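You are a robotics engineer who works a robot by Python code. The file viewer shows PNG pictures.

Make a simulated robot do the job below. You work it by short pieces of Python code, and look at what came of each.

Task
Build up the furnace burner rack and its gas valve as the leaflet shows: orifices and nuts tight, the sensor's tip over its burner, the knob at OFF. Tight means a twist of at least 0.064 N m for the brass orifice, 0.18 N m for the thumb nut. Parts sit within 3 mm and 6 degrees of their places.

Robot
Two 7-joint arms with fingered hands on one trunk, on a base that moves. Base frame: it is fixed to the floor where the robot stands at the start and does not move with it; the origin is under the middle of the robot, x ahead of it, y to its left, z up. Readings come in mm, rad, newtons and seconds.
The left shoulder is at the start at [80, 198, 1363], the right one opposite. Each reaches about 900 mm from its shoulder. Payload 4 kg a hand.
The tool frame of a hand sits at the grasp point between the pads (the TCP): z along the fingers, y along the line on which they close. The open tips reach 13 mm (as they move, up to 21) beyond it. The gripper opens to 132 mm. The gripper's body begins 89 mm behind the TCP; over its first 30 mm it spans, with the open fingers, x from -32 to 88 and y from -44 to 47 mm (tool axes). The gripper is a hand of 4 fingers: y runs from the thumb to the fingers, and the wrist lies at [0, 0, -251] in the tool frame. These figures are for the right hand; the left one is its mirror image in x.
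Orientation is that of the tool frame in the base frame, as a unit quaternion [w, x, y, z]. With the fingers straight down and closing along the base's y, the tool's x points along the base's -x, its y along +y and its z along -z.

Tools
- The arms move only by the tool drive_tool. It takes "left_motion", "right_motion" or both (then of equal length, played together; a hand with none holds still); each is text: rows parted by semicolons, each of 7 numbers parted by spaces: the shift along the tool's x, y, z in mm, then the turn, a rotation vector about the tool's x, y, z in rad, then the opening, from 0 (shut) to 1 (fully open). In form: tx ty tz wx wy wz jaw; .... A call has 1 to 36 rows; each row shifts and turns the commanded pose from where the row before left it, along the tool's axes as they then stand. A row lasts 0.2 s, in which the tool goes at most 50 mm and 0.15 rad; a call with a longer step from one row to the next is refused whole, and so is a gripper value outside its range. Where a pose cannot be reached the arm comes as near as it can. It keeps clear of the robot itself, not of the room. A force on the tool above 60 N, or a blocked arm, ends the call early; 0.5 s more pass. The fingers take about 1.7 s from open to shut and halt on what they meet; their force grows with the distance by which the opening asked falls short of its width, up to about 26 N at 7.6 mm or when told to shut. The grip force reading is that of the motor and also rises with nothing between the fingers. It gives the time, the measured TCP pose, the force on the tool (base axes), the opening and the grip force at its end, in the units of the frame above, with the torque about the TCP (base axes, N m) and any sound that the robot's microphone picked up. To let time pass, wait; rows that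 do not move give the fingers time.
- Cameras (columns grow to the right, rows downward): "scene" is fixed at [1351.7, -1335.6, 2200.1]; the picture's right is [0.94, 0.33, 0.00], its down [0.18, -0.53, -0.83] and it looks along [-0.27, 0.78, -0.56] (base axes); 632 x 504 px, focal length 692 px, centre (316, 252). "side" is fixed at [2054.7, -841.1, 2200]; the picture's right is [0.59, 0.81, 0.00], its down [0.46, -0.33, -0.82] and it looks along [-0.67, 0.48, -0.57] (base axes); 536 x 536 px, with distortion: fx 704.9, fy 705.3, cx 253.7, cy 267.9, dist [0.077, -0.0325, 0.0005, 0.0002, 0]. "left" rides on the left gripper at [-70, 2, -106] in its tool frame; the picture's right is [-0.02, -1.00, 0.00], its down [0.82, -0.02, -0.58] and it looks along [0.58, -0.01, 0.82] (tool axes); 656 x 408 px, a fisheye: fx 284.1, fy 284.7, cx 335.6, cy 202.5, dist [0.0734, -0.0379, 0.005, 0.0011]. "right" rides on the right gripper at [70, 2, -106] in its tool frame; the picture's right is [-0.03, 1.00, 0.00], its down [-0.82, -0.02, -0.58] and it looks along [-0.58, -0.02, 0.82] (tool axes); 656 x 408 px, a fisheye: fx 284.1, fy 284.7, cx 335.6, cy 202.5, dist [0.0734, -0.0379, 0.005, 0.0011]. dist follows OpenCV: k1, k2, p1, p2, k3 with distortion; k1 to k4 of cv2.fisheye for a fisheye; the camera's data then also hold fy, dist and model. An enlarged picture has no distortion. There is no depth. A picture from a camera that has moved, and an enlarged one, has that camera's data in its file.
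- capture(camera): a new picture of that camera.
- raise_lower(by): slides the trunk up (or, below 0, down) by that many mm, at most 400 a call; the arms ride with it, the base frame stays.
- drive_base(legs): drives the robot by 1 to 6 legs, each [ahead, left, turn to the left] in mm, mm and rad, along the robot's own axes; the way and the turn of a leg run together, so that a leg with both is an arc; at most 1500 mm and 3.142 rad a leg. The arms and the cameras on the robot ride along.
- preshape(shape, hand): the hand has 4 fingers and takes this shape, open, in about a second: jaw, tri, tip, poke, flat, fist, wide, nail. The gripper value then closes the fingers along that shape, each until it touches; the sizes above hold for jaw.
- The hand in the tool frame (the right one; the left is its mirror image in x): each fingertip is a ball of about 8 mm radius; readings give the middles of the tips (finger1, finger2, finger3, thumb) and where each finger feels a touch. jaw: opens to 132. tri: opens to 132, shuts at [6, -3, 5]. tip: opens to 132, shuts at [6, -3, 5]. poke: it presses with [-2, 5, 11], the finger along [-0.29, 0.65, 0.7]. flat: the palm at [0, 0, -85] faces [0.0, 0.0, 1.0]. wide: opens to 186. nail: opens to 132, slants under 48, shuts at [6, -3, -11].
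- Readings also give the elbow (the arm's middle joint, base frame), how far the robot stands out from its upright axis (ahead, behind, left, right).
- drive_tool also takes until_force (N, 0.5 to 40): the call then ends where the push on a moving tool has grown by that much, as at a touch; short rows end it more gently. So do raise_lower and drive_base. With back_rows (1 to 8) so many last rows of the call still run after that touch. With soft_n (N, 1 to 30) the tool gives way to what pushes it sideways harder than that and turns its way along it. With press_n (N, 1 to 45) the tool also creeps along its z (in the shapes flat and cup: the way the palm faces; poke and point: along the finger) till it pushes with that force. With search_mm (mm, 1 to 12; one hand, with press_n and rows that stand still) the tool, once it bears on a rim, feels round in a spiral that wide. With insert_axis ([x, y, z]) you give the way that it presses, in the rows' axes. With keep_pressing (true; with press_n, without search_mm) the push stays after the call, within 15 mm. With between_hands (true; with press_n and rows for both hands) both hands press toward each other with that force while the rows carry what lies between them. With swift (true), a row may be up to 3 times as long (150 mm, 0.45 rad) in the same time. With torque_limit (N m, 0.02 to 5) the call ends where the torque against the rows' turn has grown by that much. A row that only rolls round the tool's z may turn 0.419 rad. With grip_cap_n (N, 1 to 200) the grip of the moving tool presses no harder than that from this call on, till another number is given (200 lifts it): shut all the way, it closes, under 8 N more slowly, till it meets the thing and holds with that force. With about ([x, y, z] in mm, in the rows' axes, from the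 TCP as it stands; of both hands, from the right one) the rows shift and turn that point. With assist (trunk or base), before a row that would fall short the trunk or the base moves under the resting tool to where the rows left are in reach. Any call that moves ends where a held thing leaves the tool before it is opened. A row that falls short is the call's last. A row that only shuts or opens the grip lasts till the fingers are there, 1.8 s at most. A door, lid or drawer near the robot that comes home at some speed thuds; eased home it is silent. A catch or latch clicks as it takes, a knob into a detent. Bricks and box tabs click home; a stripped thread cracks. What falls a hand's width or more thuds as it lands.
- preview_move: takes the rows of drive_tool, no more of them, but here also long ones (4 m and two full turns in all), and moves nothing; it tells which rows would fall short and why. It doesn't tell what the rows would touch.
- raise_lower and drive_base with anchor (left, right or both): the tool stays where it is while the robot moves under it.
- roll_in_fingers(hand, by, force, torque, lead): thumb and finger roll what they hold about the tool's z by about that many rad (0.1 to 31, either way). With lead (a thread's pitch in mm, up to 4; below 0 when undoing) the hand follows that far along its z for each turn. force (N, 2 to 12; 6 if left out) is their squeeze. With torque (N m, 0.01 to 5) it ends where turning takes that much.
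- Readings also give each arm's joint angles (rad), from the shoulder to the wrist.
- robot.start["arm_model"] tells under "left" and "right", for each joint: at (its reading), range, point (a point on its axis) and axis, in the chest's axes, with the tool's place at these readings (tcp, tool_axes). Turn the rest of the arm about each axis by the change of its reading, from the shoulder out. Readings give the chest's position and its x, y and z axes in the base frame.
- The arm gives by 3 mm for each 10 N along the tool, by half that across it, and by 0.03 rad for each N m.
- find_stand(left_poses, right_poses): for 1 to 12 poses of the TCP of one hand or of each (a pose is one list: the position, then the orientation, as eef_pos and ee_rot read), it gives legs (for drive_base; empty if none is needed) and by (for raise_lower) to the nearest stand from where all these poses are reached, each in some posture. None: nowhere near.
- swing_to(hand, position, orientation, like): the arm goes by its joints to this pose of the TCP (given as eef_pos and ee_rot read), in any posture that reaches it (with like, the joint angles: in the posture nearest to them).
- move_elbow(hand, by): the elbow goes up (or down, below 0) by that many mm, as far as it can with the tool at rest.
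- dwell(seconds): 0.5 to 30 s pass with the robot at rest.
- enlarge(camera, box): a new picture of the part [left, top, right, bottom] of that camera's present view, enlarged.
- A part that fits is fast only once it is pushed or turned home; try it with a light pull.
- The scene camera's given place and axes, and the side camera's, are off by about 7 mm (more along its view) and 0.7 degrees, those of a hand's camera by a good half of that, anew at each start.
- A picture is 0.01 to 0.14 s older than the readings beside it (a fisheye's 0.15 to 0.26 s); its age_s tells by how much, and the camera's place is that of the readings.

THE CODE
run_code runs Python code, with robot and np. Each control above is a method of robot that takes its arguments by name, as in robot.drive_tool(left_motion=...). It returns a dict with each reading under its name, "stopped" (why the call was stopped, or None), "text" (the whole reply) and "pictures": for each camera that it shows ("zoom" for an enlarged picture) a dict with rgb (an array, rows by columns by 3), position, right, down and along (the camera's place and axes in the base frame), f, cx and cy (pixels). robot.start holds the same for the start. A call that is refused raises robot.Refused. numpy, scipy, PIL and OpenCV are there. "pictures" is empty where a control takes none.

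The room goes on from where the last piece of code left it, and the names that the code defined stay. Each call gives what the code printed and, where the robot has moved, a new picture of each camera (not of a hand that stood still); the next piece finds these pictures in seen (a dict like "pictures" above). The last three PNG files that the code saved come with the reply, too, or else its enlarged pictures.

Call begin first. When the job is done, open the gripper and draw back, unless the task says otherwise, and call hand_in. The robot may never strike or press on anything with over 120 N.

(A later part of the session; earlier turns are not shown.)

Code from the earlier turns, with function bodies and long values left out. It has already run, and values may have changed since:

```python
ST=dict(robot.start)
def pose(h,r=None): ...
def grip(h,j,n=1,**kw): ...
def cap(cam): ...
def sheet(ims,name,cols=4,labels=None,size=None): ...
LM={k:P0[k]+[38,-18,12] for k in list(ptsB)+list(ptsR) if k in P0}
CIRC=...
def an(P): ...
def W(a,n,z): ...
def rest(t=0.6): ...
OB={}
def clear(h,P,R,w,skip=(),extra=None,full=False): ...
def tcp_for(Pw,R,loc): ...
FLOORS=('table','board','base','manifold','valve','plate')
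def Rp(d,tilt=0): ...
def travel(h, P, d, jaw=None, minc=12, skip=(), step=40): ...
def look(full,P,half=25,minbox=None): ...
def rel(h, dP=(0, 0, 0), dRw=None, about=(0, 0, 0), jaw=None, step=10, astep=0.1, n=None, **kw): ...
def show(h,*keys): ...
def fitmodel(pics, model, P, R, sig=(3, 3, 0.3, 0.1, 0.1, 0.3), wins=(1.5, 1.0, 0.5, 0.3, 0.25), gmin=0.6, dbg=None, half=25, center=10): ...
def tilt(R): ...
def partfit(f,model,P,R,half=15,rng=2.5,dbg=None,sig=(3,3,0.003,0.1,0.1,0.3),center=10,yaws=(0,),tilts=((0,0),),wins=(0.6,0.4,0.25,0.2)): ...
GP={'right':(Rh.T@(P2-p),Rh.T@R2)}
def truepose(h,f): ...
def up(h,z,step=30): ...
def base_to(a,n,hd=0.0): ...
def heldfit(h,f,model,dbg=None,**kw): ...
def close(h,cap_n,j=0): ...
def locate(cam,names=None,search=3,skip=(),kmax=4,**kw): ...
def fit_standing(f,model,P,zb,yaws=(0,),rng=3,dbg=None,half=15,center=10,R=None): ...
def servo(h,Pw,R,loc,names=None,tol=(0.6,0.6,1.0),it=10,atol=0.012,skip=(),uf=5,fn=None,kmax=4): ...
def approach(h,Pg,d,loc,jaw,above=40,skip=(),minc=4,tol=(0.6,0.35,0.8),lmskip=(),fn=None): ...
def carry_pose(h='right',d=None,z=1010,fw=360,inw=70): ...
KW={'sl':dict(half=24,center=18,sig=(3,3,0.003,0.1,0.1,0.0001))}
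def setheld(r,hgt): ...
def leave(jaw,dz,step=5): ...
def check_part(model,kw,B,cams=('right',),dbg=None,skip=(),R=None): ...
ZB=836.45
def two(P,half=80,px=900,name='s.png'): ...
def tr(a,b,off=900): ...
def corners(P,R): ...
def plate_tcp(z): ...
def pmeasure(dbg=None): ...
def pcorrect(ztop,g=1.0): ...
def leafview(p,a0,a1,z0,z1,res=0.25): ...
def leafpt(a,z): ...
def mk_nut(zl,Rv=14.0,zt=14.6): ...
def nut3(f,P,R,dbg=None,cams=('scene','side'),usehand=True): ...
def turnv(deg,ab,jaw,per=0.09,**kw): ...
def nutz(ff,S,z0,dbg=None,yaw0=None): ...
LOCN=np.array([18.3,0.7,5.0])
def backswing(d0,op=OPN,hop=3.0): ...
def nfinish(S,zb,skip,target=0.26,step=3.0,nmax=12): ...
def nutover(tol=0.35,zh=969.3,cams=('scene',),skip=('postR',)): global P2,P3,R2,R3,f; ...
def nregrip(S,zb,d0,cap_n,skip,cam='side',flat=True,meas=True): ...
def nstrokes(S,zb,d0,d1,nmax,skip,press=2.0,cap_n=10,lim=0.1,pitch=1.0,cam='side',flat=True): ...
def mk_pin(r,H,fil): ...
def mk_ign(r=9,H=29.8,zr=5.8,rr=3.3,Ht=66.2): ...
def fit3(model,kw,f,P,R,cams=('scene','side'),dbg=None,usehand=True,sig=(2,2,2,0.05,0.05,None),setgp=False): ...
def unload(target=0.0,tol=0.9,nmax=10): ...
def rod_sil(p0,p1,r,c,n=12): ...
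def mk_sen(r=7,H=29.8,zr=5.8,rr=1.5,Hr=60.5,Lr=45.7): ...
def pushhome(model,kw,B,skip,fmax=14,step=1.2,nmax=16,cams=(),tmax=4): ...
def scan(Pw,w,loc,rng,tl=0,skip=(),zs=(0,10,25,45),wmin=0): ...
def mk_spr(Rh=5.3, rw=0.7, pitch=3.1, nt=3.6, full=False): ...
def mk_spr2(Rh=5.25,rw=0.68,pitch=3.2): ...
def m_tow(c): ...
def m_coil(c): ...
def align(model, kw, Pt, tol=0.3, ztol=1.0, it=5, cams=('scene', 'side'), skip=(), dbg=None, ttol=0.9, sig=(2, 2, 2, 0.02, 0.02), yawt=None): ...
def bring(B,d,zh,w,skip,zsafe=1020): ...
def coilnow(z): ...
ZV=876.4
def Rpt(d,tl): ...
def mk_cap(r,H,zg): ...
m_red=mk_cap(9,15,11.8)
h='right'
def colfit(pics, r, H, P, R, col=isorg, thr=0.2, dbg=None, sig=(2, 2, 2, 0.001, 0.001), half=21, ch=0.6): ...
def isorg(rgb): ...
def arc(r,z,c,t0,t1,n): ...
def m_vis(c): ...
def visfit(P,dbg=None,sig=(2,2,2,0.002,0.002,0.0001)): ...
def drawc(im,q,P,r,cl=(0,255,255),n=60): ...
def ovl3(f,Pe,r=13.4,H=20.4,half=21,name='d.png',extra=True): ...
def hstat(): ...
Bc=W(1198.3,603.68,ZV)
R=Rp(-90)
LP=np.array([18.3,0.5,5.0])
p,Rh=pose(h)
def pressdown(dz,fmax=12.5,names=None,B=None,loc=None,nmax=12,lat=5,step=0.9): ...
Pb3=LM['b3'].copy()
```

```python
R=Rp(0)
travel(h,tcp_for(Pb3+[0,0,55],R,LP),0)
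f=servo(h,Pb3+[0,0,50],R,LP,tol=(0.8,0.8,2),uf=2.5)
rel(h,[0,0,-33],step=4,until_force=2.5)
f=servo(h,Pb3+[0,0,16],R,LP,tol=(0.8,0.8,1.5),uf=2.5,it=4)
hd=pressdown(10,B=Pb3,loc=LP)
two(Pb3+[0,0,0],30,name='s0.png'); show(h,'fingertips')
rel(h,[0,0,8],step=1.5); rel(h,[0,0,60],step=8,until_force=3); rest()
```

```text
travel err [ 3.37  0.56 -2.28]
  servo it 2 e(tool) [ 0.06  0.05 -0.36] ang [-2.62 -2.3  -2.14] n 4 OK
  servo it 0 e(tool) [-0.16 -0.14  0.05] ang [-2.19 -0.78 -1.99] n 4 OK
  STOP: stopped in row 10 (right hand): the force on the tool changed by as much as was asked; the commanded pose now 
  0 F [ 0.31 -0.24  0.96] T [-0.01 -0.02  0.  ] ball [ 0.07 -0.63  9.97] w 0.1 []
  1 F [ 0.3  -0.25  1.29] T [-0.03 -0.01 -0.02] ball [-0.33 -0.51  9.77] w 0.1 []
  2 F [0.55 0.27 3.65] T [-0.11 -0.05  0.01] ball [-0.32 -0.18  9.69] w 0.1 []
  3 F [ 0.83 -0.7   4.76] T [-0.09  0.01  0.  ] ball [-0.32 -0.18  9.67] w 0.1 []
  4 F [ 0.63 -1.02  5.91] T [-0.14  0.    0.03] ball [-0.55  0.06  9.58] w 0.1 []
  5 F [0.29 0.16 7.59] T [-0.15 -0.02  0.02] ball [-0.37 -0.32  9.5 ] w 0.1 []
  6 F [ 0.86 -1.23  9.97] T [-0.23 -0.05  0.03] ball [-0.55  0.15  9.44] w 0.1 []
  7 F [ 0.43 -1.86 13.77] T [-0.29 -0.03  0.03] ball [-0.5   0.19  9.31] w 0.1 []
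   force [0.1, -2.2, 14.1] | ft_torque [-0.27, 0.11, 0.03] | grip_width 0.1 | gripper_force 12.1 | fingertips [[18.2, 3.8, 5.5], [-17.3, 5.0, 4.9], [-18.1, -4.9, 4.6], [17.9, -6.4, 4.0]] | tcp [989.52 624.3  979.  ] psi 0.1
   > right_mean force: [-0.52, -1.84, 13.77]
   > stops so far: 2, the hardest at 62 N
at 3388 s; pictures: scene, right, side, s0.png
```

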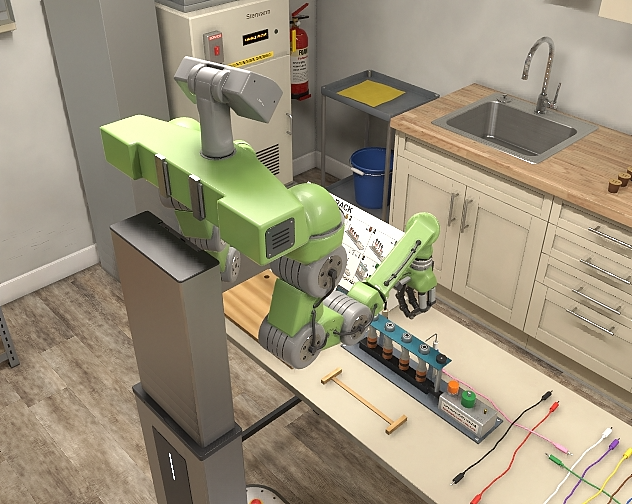

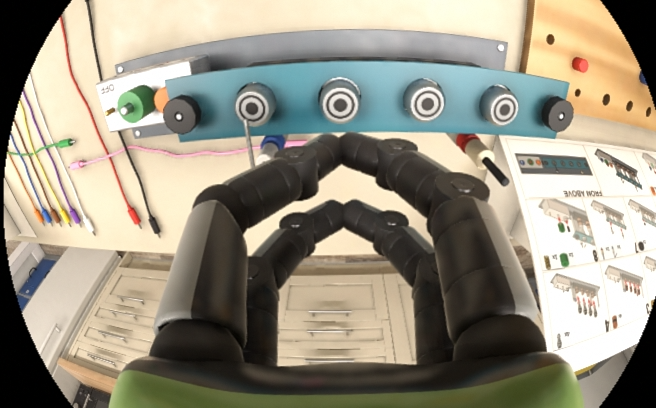

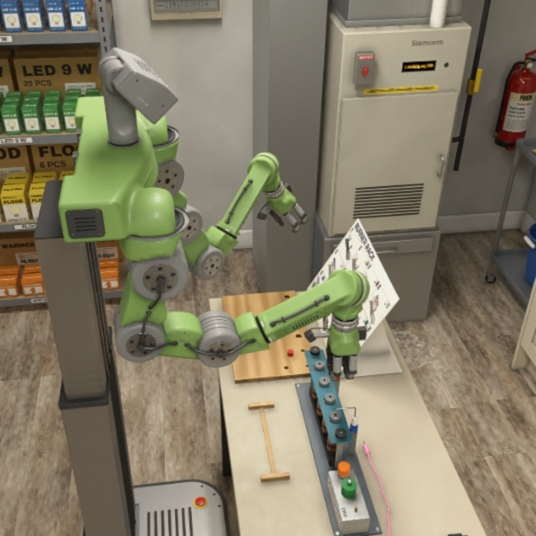

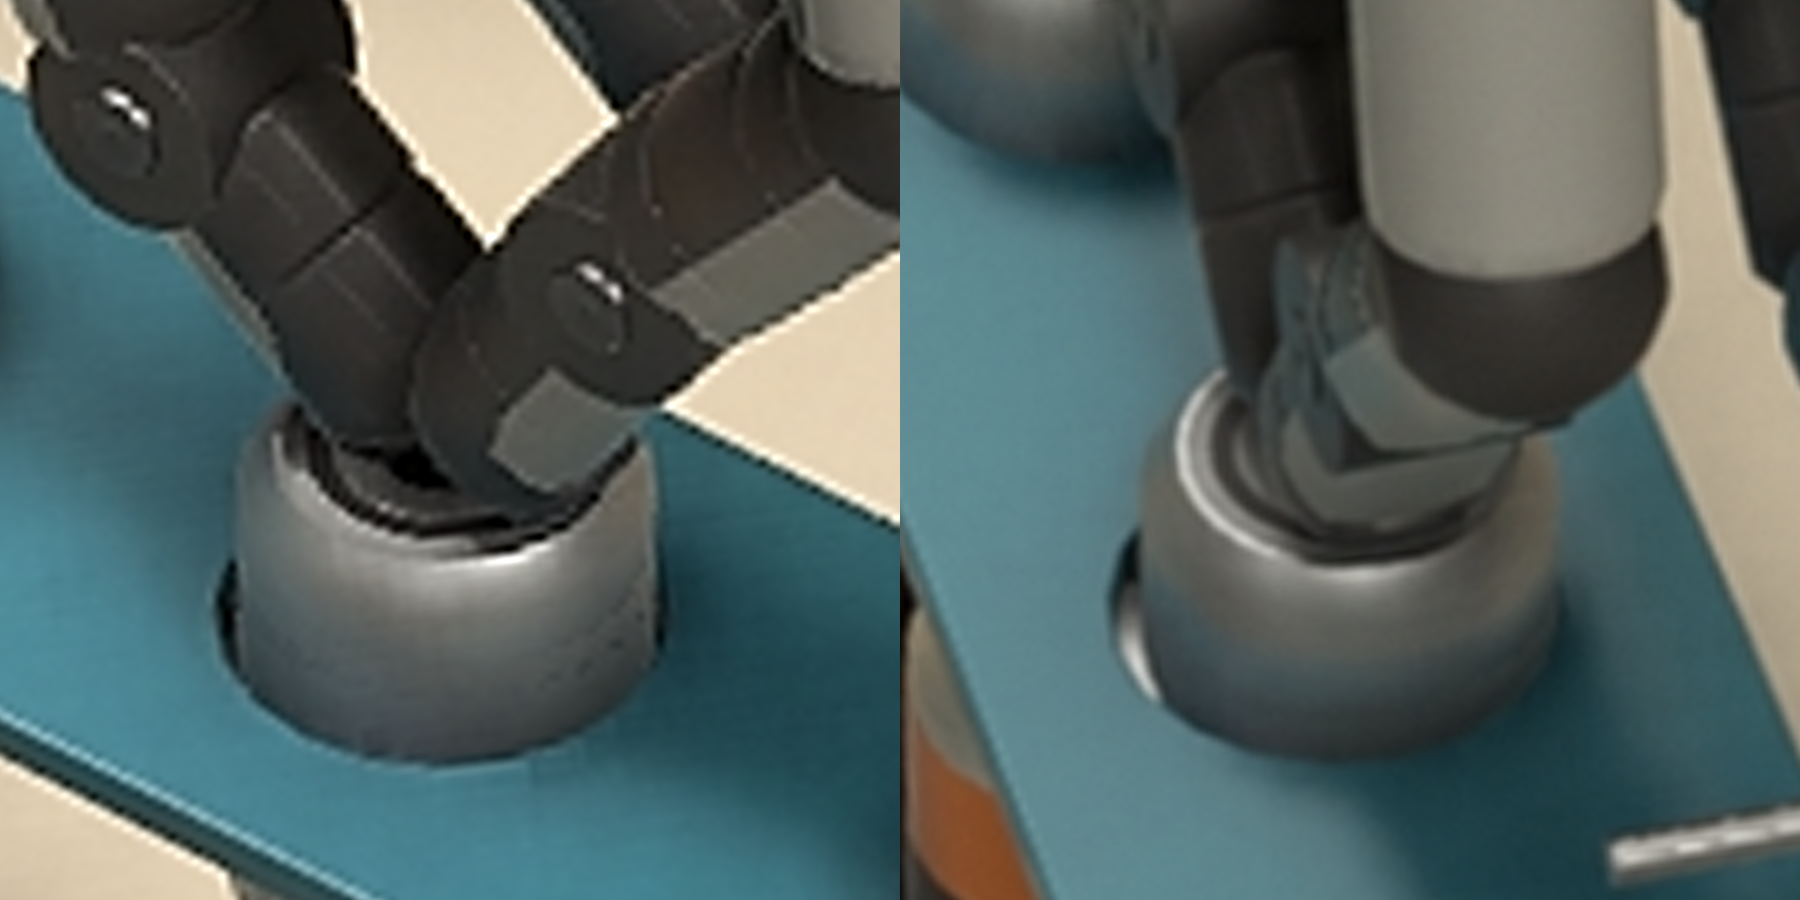

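```python
up(h,1050); travel(h,carry_pose(z=1050),0,jaw=0.22); base_to(720,65); base_to(580,65)
Pr=W(682.25,564.75,ZB)
scan(Pr+[0,0,11.5],29,LOCN,range(-120,200,20),skip=FLOORS+('red',))
travel(h,tcp_for(Pr+[0,0,70],Rp(20),LOCN),20,jaw=0.22); rest()
f=locate(h,quiet=False); ims=[]
P1,R1,inl=fit_standing(f,m_red,Pr,ZB,dbg=ims,half=15,center=8); print(an(P1),inl)
P3,R3=check_part(m_red,KW['red'],Pr,cams=('right','scene','side'),dbg=ims); print(an(P3))
print([c.cell_contents for c in m_red.__closure__]); sheet(ims,'d.png',4,size=480)
```

```text
base [721.43  65.65   0.  ] -0.001 None
  base [581.73  66.88   0.  ] 0.001 None
w 29 tilt 0 -120:50 -100:54 -80:50 -60:52 -40:47 -20:47 0:56 20:59 40:67 60:66 80:52 100:48 120:53 140:65 160:67 180:59 
  locate right [ 1.25  0.1   0.65  0.17 -0.59 -0.66] {'hP': 0.04, 'hI': 0.01, 'hS': 0.05, 'boltFL': 0.07}
[682.33 564.69 836.45] 0.967741935483871
  part off its place by [-0.05  0.08 -0.32] tilt [0.43 0.1 ] inl 0.95
[682.2  564.83 836.13]
[15, 9, 11.8]
at 3396 s; pictures: scene, right, left, side, d.png
```

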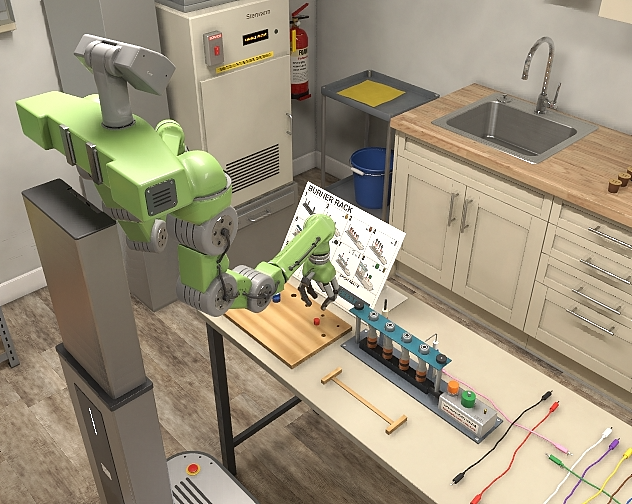

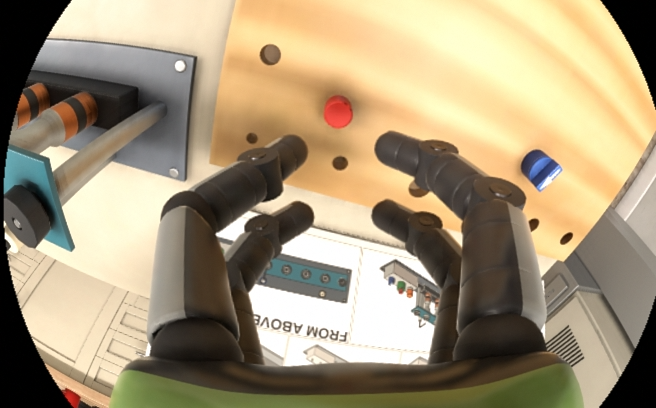

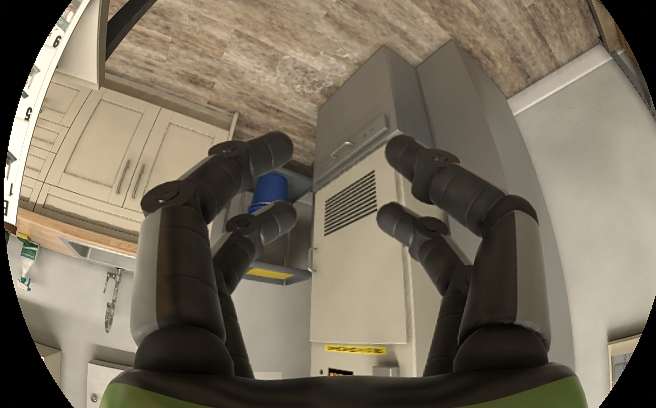

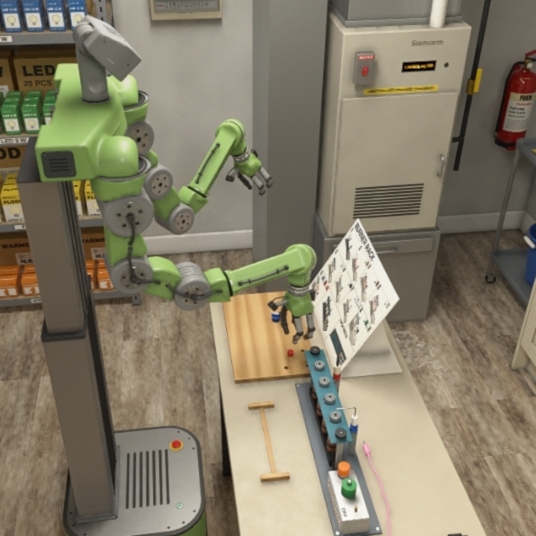

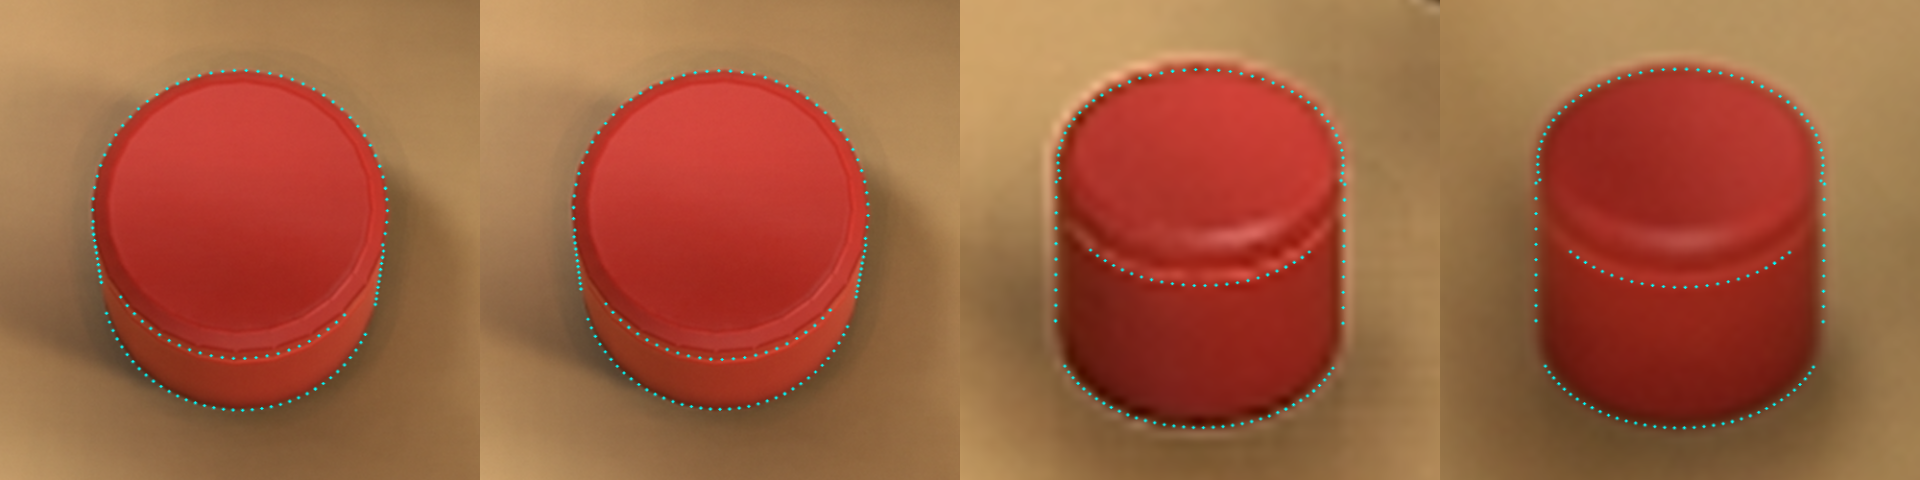

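```python
Pr=np.r_[P1[:2],ZB]
f=approach(h,Pr+[0,0,11.7],20,LOCN,0.2,skip=['red'],tol=(0.5,0.35,0.5),above=35); show(h,'fingertips')
kw2=dict(KW['red']); kw2['sig']=(3,3,0.003,0.001,0.001,0.0001); ims=[]
P1,R1,inl=partfit(f,m_red,Pr,np.eye(3),dbg=ims,**kw2); p,Rh=truepose(h,f); GP[h]=(Rh.T@(P1-p),Rh.T@R1); print('before grip',GP[h][0],inl)
two(Pr+[0,0,10],25); sheet(ims,'d.png')
```

```text
descent clearance ('topplate', np.float64(61.12996863973143))
  servo it 2 e(tool) [ 0.16 -0.11  0.31] ang [ 6.75 -1.3   3.31] n 3 OK
  servo it 1 e(tool) [-0.37 -0.15  0.16] ang [ 2.55  0.68 -1.14] n 4 OK
   force [-0.6, -0.4, -0.2] | ft_torque [-0.01, 0.0, 0.03] | grip_width 26.2 | gripper_force 0.1 | fingertips [[18.4, 20.4, 5.2], [-17.5, 20.7, 6.0], [-18.3, -20.9, 5.6], [17.9, -20.1, 5.1]] | tcp [677.33 582.51 852.2 ] psi 20.0
   > right_mean force: [0.35, -0.34, 0.32]
   > stops so far: 2, the hardest at 62 N
before grip [17.78  0.52 16.86] 0.9838709677419355
at 3403 s; pictures: scene, right, side, s.png, d.png
```

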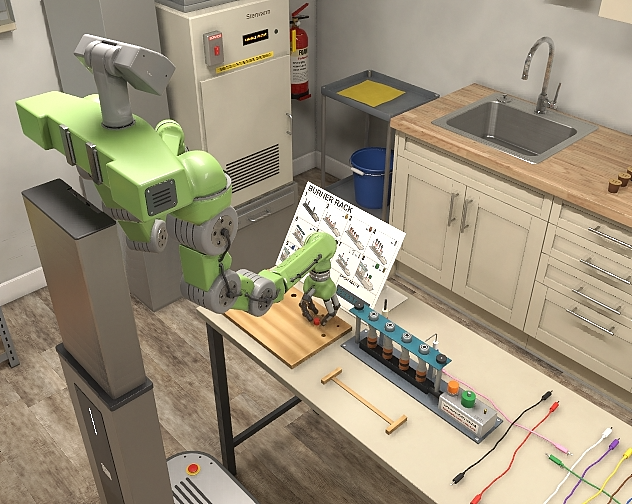

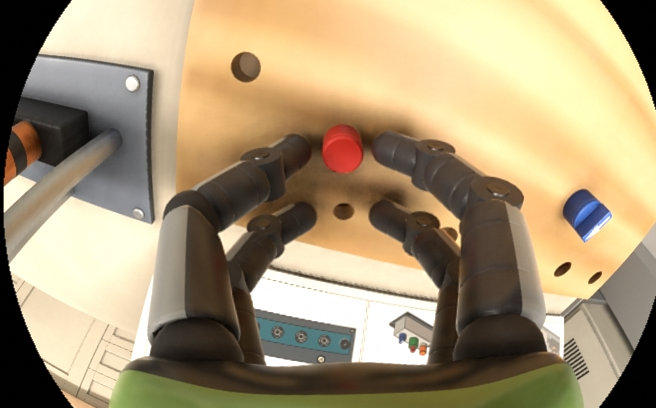

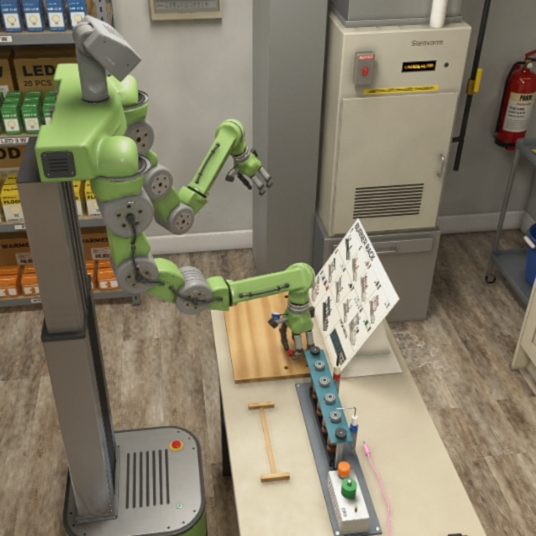

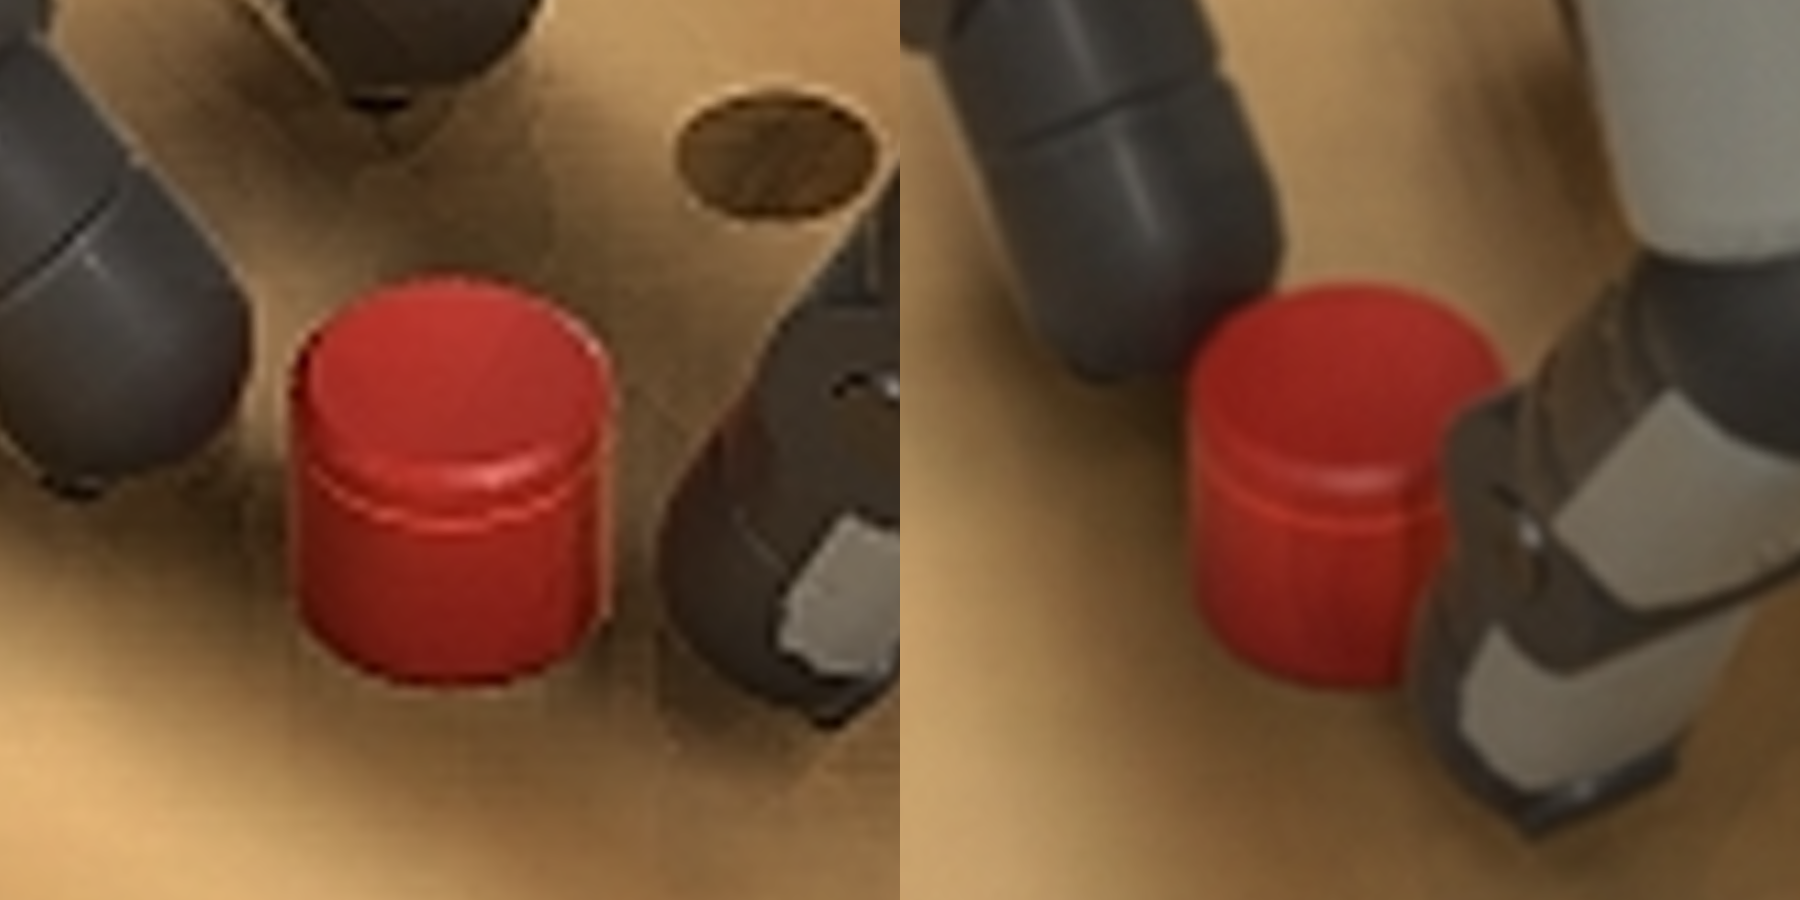

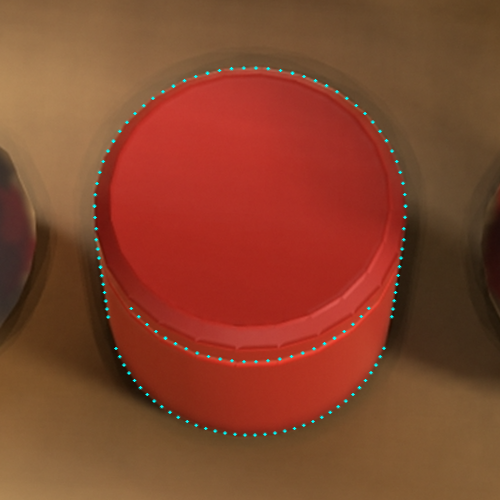

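```python
rel(h,[0,0,-0.7]-Rh[:,0]*0.35,step=0.5); rest()
f=locate(h,quiet=True); P1,R1,inl=partfit(f,m_red,Pr,np.eye(3),**kw2); p,Rh=truepose(h,f); GP[h]=(Rh.T@(P1-p),Rh.T@R1); print('before grip',GP[h][0],inl)
close(h,4); show(h); close(h,9); show(h)
OB.pop('red',None)
r=rel(h,[0,0,35],step=3,until_force=5); rest(); show(h)
f=locate(h,quiet=True); ims=[]; P2,R2,inl=heldfit(h,f,m_red,ims,**KW['red'])
fit3(m_red,KW['red'],f,P2,R2,dbg=ims); sheet(ims,'d.png',4,size=480)
```

```text
before grip [18.38  0.56 16.66] 0.9758064516129032
   force [0.2, 0.4, -0.6] | ft_torque [0.01, -0.02, 0.0] | grip_width 9.1 | gripper_force 4.2 | tcp [676.9  582.04 851.3 ] psi 20.0
   > right_mean force: [0.11, 0.21, -0.41]
   > right_touch: [[16.4, 9.2, 5.2], -, -, [19.7, -8.0, 5.0]]
   > stops so far: 2, the hardest at 62 N
   force [-0.4, 0.3, 0.3] | ft_torque [-0.01, 0.02, -0.02] | grip_width 9.1 | gripper_force 9.2 | tcp [676.94 582.18 851.3 ] psi 20.0
   > right_mean force: [-0.01, 0.14, -0.28]
   > right_touch: [[17.2, 8.7, 5.3], -, -, [19.1, -8.1, 4.5]]
   > stops so far: 2, the hardest at 62 N
   force [0.3, 0.4, -0.8] | ft_torque [0.01, 0.02, 0.0] | grip_width 9.1 | gripper_force 8.7 | tcp [677.61 583.24 885.5 ] psi 20.0
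   > right_mean force: [-0.12, 0.09, -0.11]
   > right_touch: [[17.2, 9.2, 5.2], -, -, [19.7, -9.2, 3.9]]
   > stops so far: 2, the hardest at 62 N
  held: at [681.94 566.48 870.84] tilt [-1.58 -0.25] inl 0.77 tool [17.68  0.28 16.65]
  fit3 [682.05 566.14 872.19] [ 0.31 -0.99] inl 0.63 tool [18.03  0.29 15.31]
at 3410 s; pictures: scene, right, side, d.png
```

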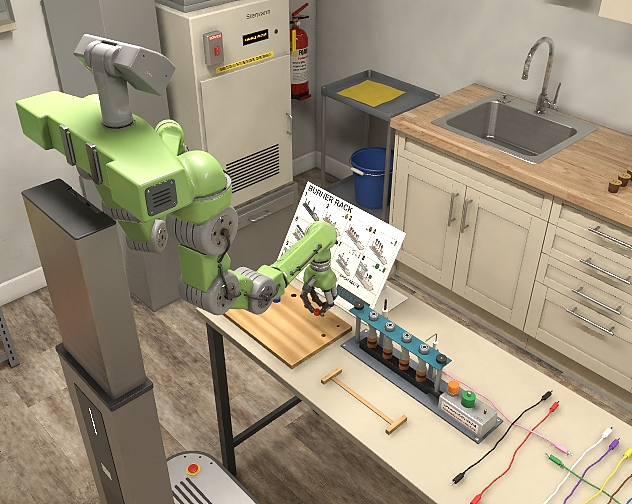

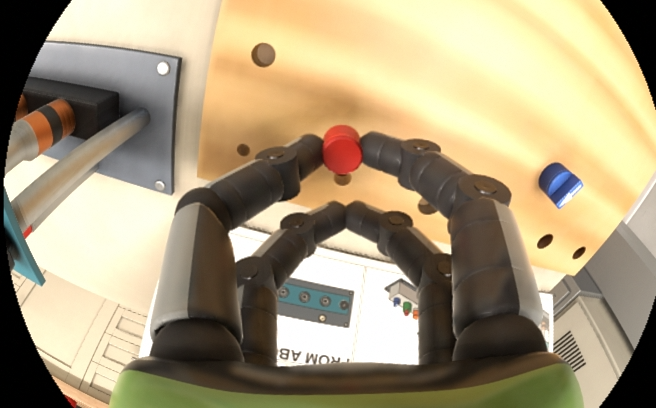

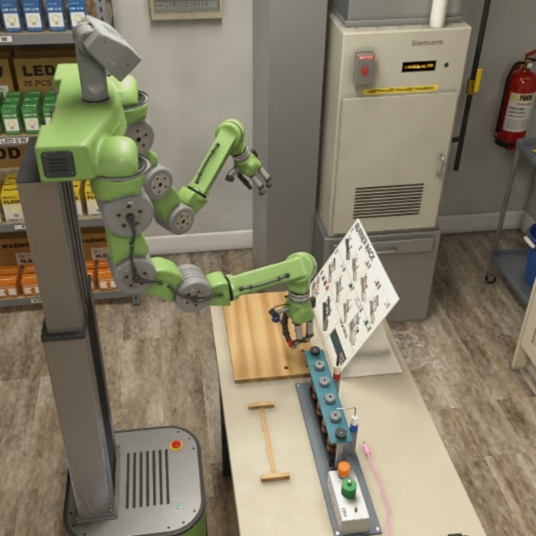

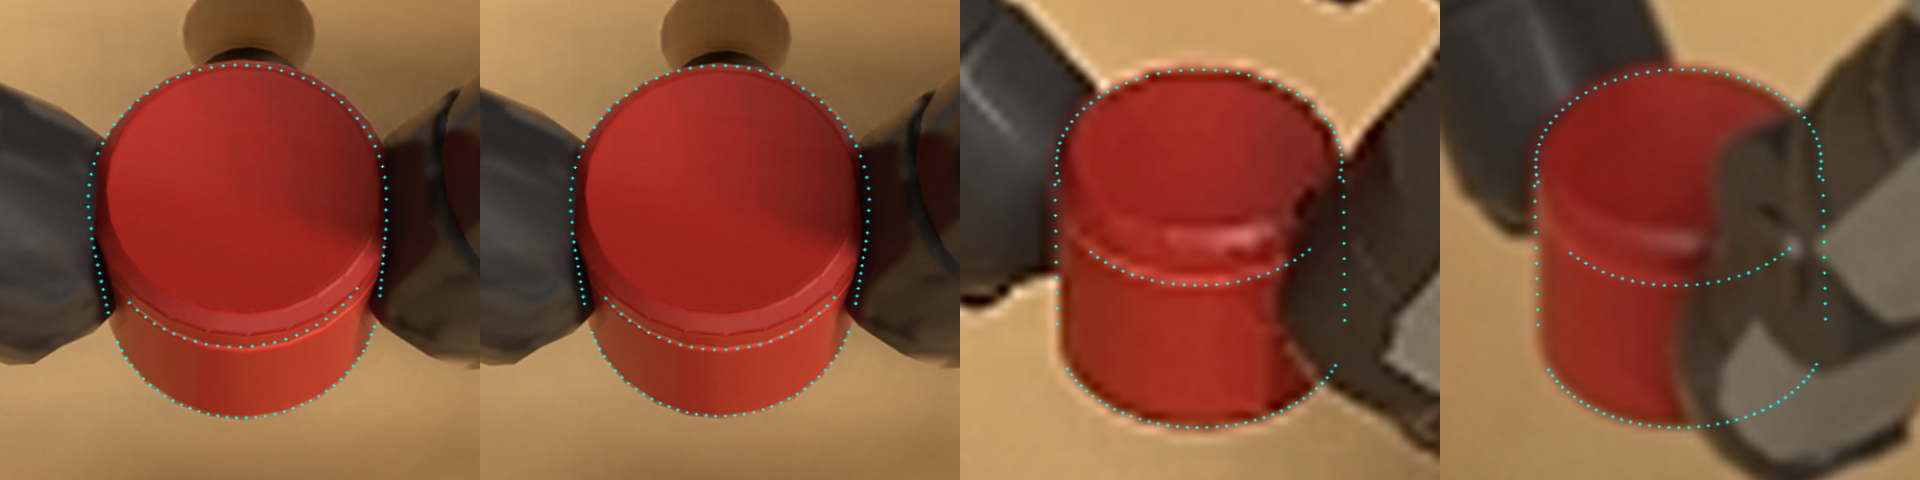

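```python
P3,R3=fit3(m_red,KW['red'],f,P2,R2,setgp=True); setheld(9,15)
up(h,1045,step=15); travel(h,carry_pose(z=1045),-20); base_to(720,65); base_to(1070,135)
Br=W(1198.3,603.66,904.4)
bring(Br,-90,930,18,('stem','coil'))
rest(); f=locate(h,quiet=False); ims=[]; P2,R2,inl=heldfit(h,f,m_red,ims,**KW['red']); print(an(P2-Br))
fit3(m_red,KW['red'],f,P2,R2,dbg=ims); sheet(ims,'d.png',4,size=480)
```

```text
fit3 [682.03 566.14 872.21] [ 0.58 -1.16] inl 0.64 tool [18.02  0.31 15.28]
  base [719.8   64.86   0.  ] -0.000 None
  base [1070.64  135.75    0.  ] 0.004 None
  travel err [ 3.64  1.62 -0.18]
  clear ('shaft', np.float64(19.851959858446797))
  servo it 2 e(tool) [ 1.21 -0.53  1.04] ang [-2.11  2.42 -5.03] n 0 OK
  locate right [ 0.18  0.15  0.06  0.07 -0.1   0.06] {'shaftT': 0.0}
  held: at [1198.88  604.07  931.1 ] tilt [0.71 0.55] inl 0.80 tool [18.11  0.34 15.28]
[ 0.58  0.41 26.7 ]
  fit3 [1198.78  604.11  931.43] [0.7  0.44] inl 0.56 tool [18.22  0.38 14.96]
at 3430 s; pictures: scene, right, left, side, d.png
```

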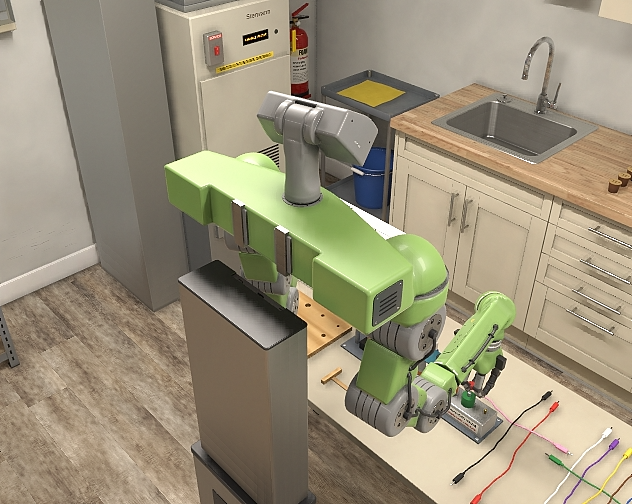

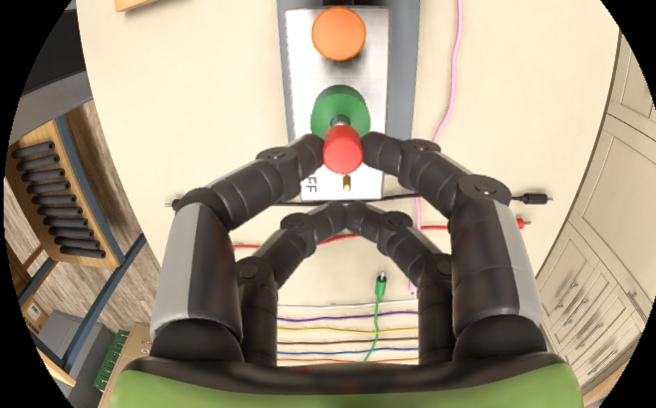

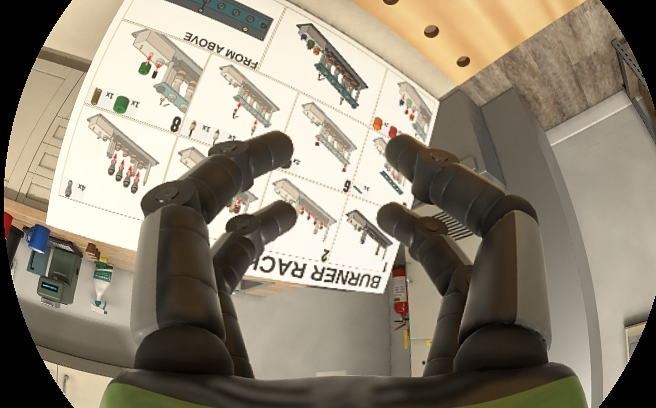

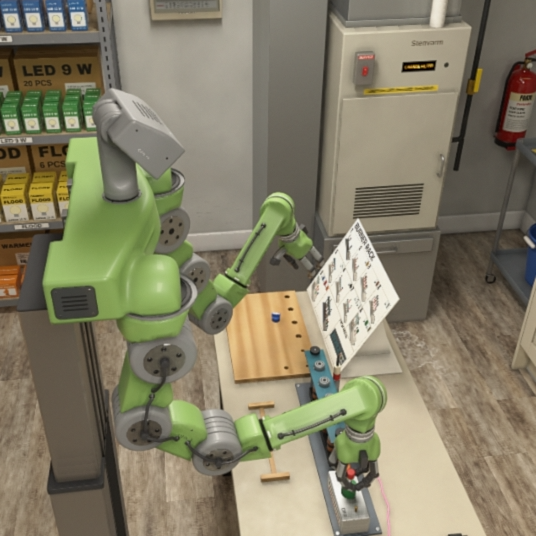

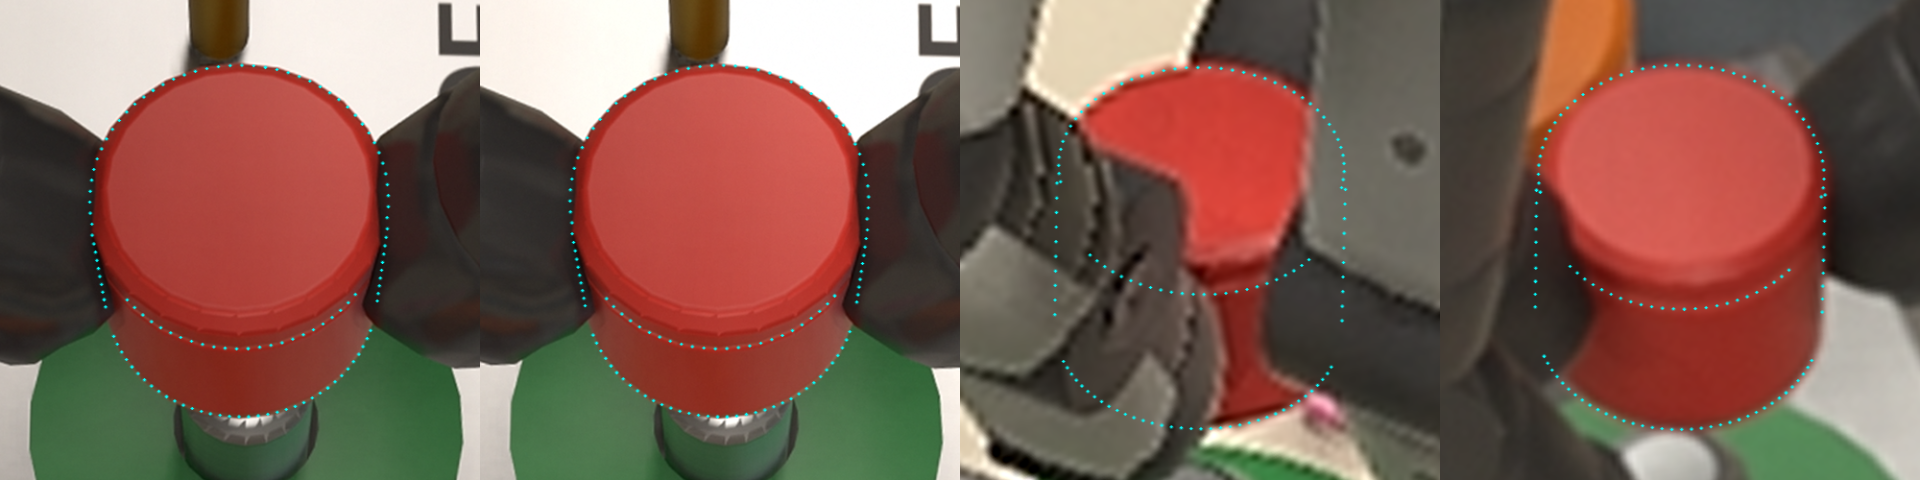

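```python
def rednow(dbg=None,cams=('scene','side')):
    rest(0.5); F=an(ST['right_mean force']); f=locate(h,quiet=True,skip=('stemT',)); p,Rh=truepose(h,f)
    P2,R2,inl=partfit(f,m_red,p+Rh@GP[h][0],Rh@GP[h][1],**KW['red'])
    pics=[look(ff,P2+R2[:,2]*8,21) for ff in[f]+[cap(c) for c in cams]]
    P3,R3,in3=fitmodel(pics,m_red,P2,R2,sig=(2,2,2,0.05,0.05,0.0001),wins=(1.0,0.6,0.4,0.3),dbg=dbg,half=15,center=8)
    print('  red',an(P3-Br),tilt(R3),'hand',an(P2-Br),tilt(R2),'inl %.2f %.2f n %d'%(inl,in3,f['n']),'F',F); return P3,R3,F
r=rel(h,np.r_[Br[:2],919.4]-np.r_[P2[:2],931.3],step=2,until_force=2)
for i in range(3):
    P3,R3,F=rednow(); e=np.r_[(Br-P3)[:2],0]
    if np.linalg.norm(e)<0.4: break
    rel(h,e*0.8,step=1)
for i in range(6):
    left=P3[2]-Br[2]
    if left<3.5: break
    r=rel(h,[0,0,-min(3,left-2.5)],step=0.75,until_force=2); ims=[]; P3,R3,F=rednow(ims)
    if r['stopped'] or F[2]>1.8: break
sheet(ims,'d.png',3); show(h)
```

```text
red [ 0.48 -0.48 15.65] [0.62 0.17] hand [ 0.75 -0.51 14.96] [0.63 0.46] inl 0.81 0.55 n 1 F [-0.16 -0.14  0.08]
  red [ 0.51 -0.18 15.14] [0.66 0.16] hand [ 0.75 -0.22 14.43] [0.78 0.5 ] inl 0.82 0.55 n 1 F [-0.12 -0.02  0.15]
  red [-0.72  0.18 15.52] [0.62 0.53] hand [-0.21  0.23 14.2 ] [0.73 0.5 ] inl 0.78 0.53 n 1 F [0.21 0.25 0.59]
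  red [ 0.01  0.02 12.27] [3.04 0.18] hand [-0.06 -0.02 12.91] [0.89 0.7 ] inl 0.77 0.53 n 1 F [-0.19 -0.27 -0.05]
  red [0.78 0.12 9.71] [ 1.62 -0.54] hand [0.84 0.13 9.53] [1.93 0.13] inl 0.74 0.45 n 0 F [-0.    0.35  0.15]
  red [-1.2   0.03  5.6 ] [0.72 0.03] hand [-1.07  0.03  5.08] [1.69 0.51] inl 0.84 0.44 n 0 F [-0.06  0.33  0.08]
  red [ 0.42 -0.39  4.1 ] [0.95 0.5 ] hand [ 0.51 -0.39  3.68] [1.85 0.57] inl 0.79 0.62 n 0 F [-0.13 -0.31 -0.17]
  red [-0.3   1.11  1.99] [1.54 0.02] hand [-0.24  1.15  1.8 ] [1.92 0.53] inl 0.81 0.53 n 0 F [ 0.06 -0.08 -0.26]
   force [-0.2, 0.9, -0.9] | ft_torque [0.01, -0.04, 0.0] | grip_width 8.6 | gripper_force 9.1 | tcp [1217.74  605.68  921.6 ] psi -89.7
   > right_mean force: [0.01, -0.1, -0.26]
   > right_touch: [[17.5, 8.9, 3.8], -, -, [19.4, -7.9, 4.8]]
   > stops so far: 2, the hardest at 62 N
at 3442 s; pictures: scene, right, side, d.png
```

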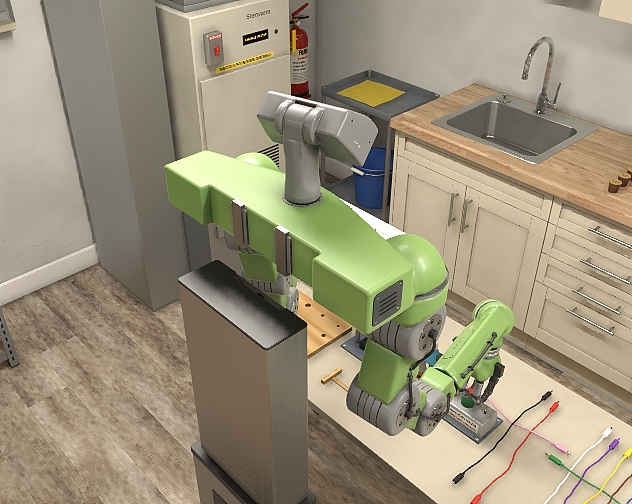

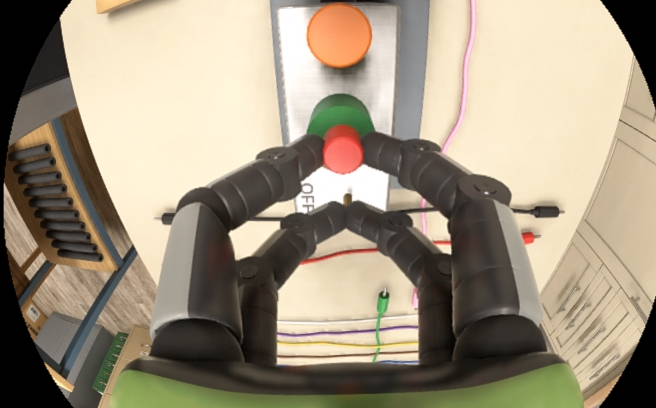

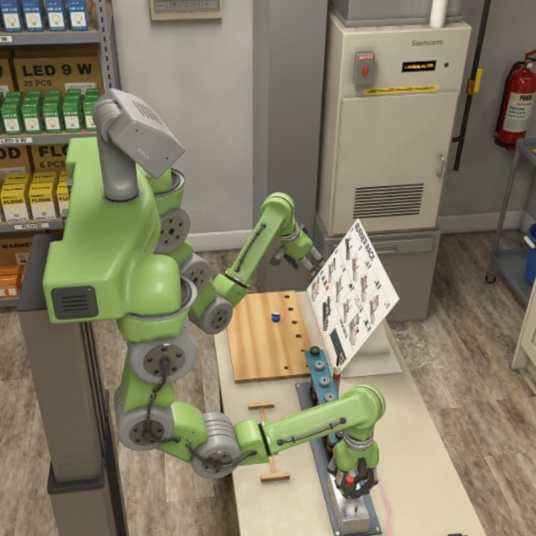

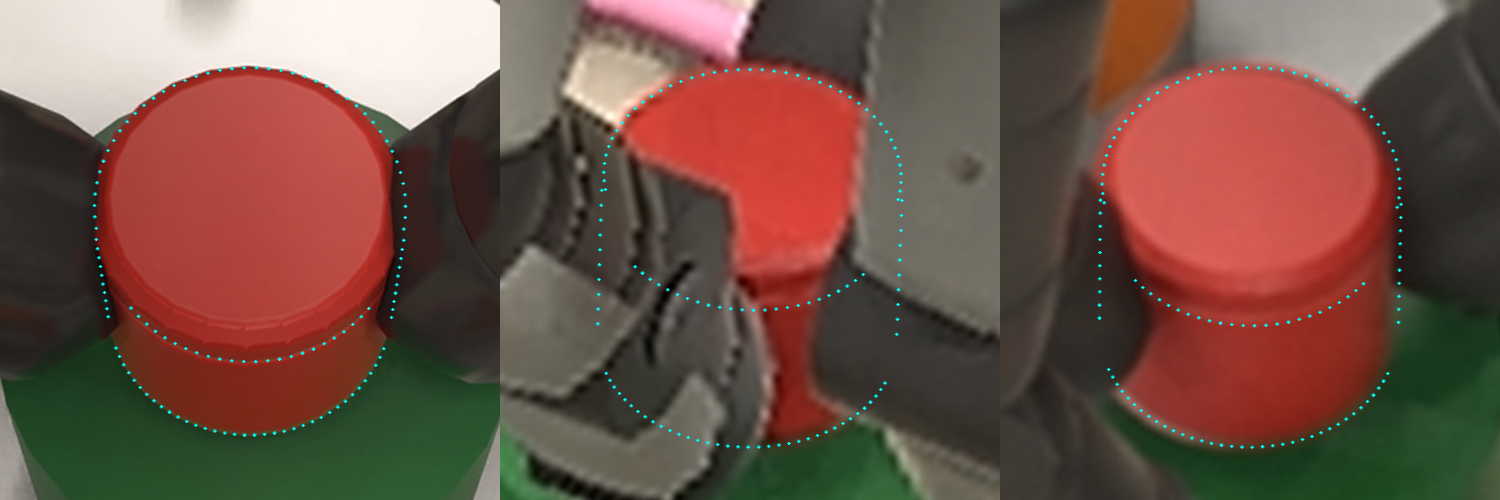

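```python
leave(0.2,35,step=4); rest()
CIRC_OLD['stemT']=CIRC.pop('stemT')
ims=[]; P1,R1=check_part(m_red,KW['red'],Br,cams=('right','scene','side'),dbg=ims); sheet(ims,'d.png',3)
grip(h,0,grip_cap_n=12); rest()
f=servo(h,Br+[0,0,15+15],Rp(-90),LP,tol=(0.6,0.5,1.5),uf=2.5,it=5); show(h,'fingertips')
two(Br+[0,0,15],25)
```

```text
part off its place by [-0.05  0.47 -0.14] tilt [ 0.35 -0.06] inl 0.74
  servo it 1 e(tool) [ 0.39 -0.08  0.35] ang [-0.88 -6.75  0.87] n 1 OK
   force [0.5, -0.3, 0.0] | ft_torque [-0.01, -0.01, 0.01] | grip_width 0.0 | gripper_force 11.6 | fingertips [[17.7, 7.2, 4.7], [-18.4, 5.5, 5.4], [-17.6, -4.6, 4.9], [17.8, -3.0, 4.9]] | tcp [1217.71  604.29  938.2 ] psi -90.1
   > right_mean force: [-0.24, -0.06, -0.03]
   > stops so far: 2, the hardest at 62 N
at 3451 s; pictures: scene, right, side, d.png, s.png
```

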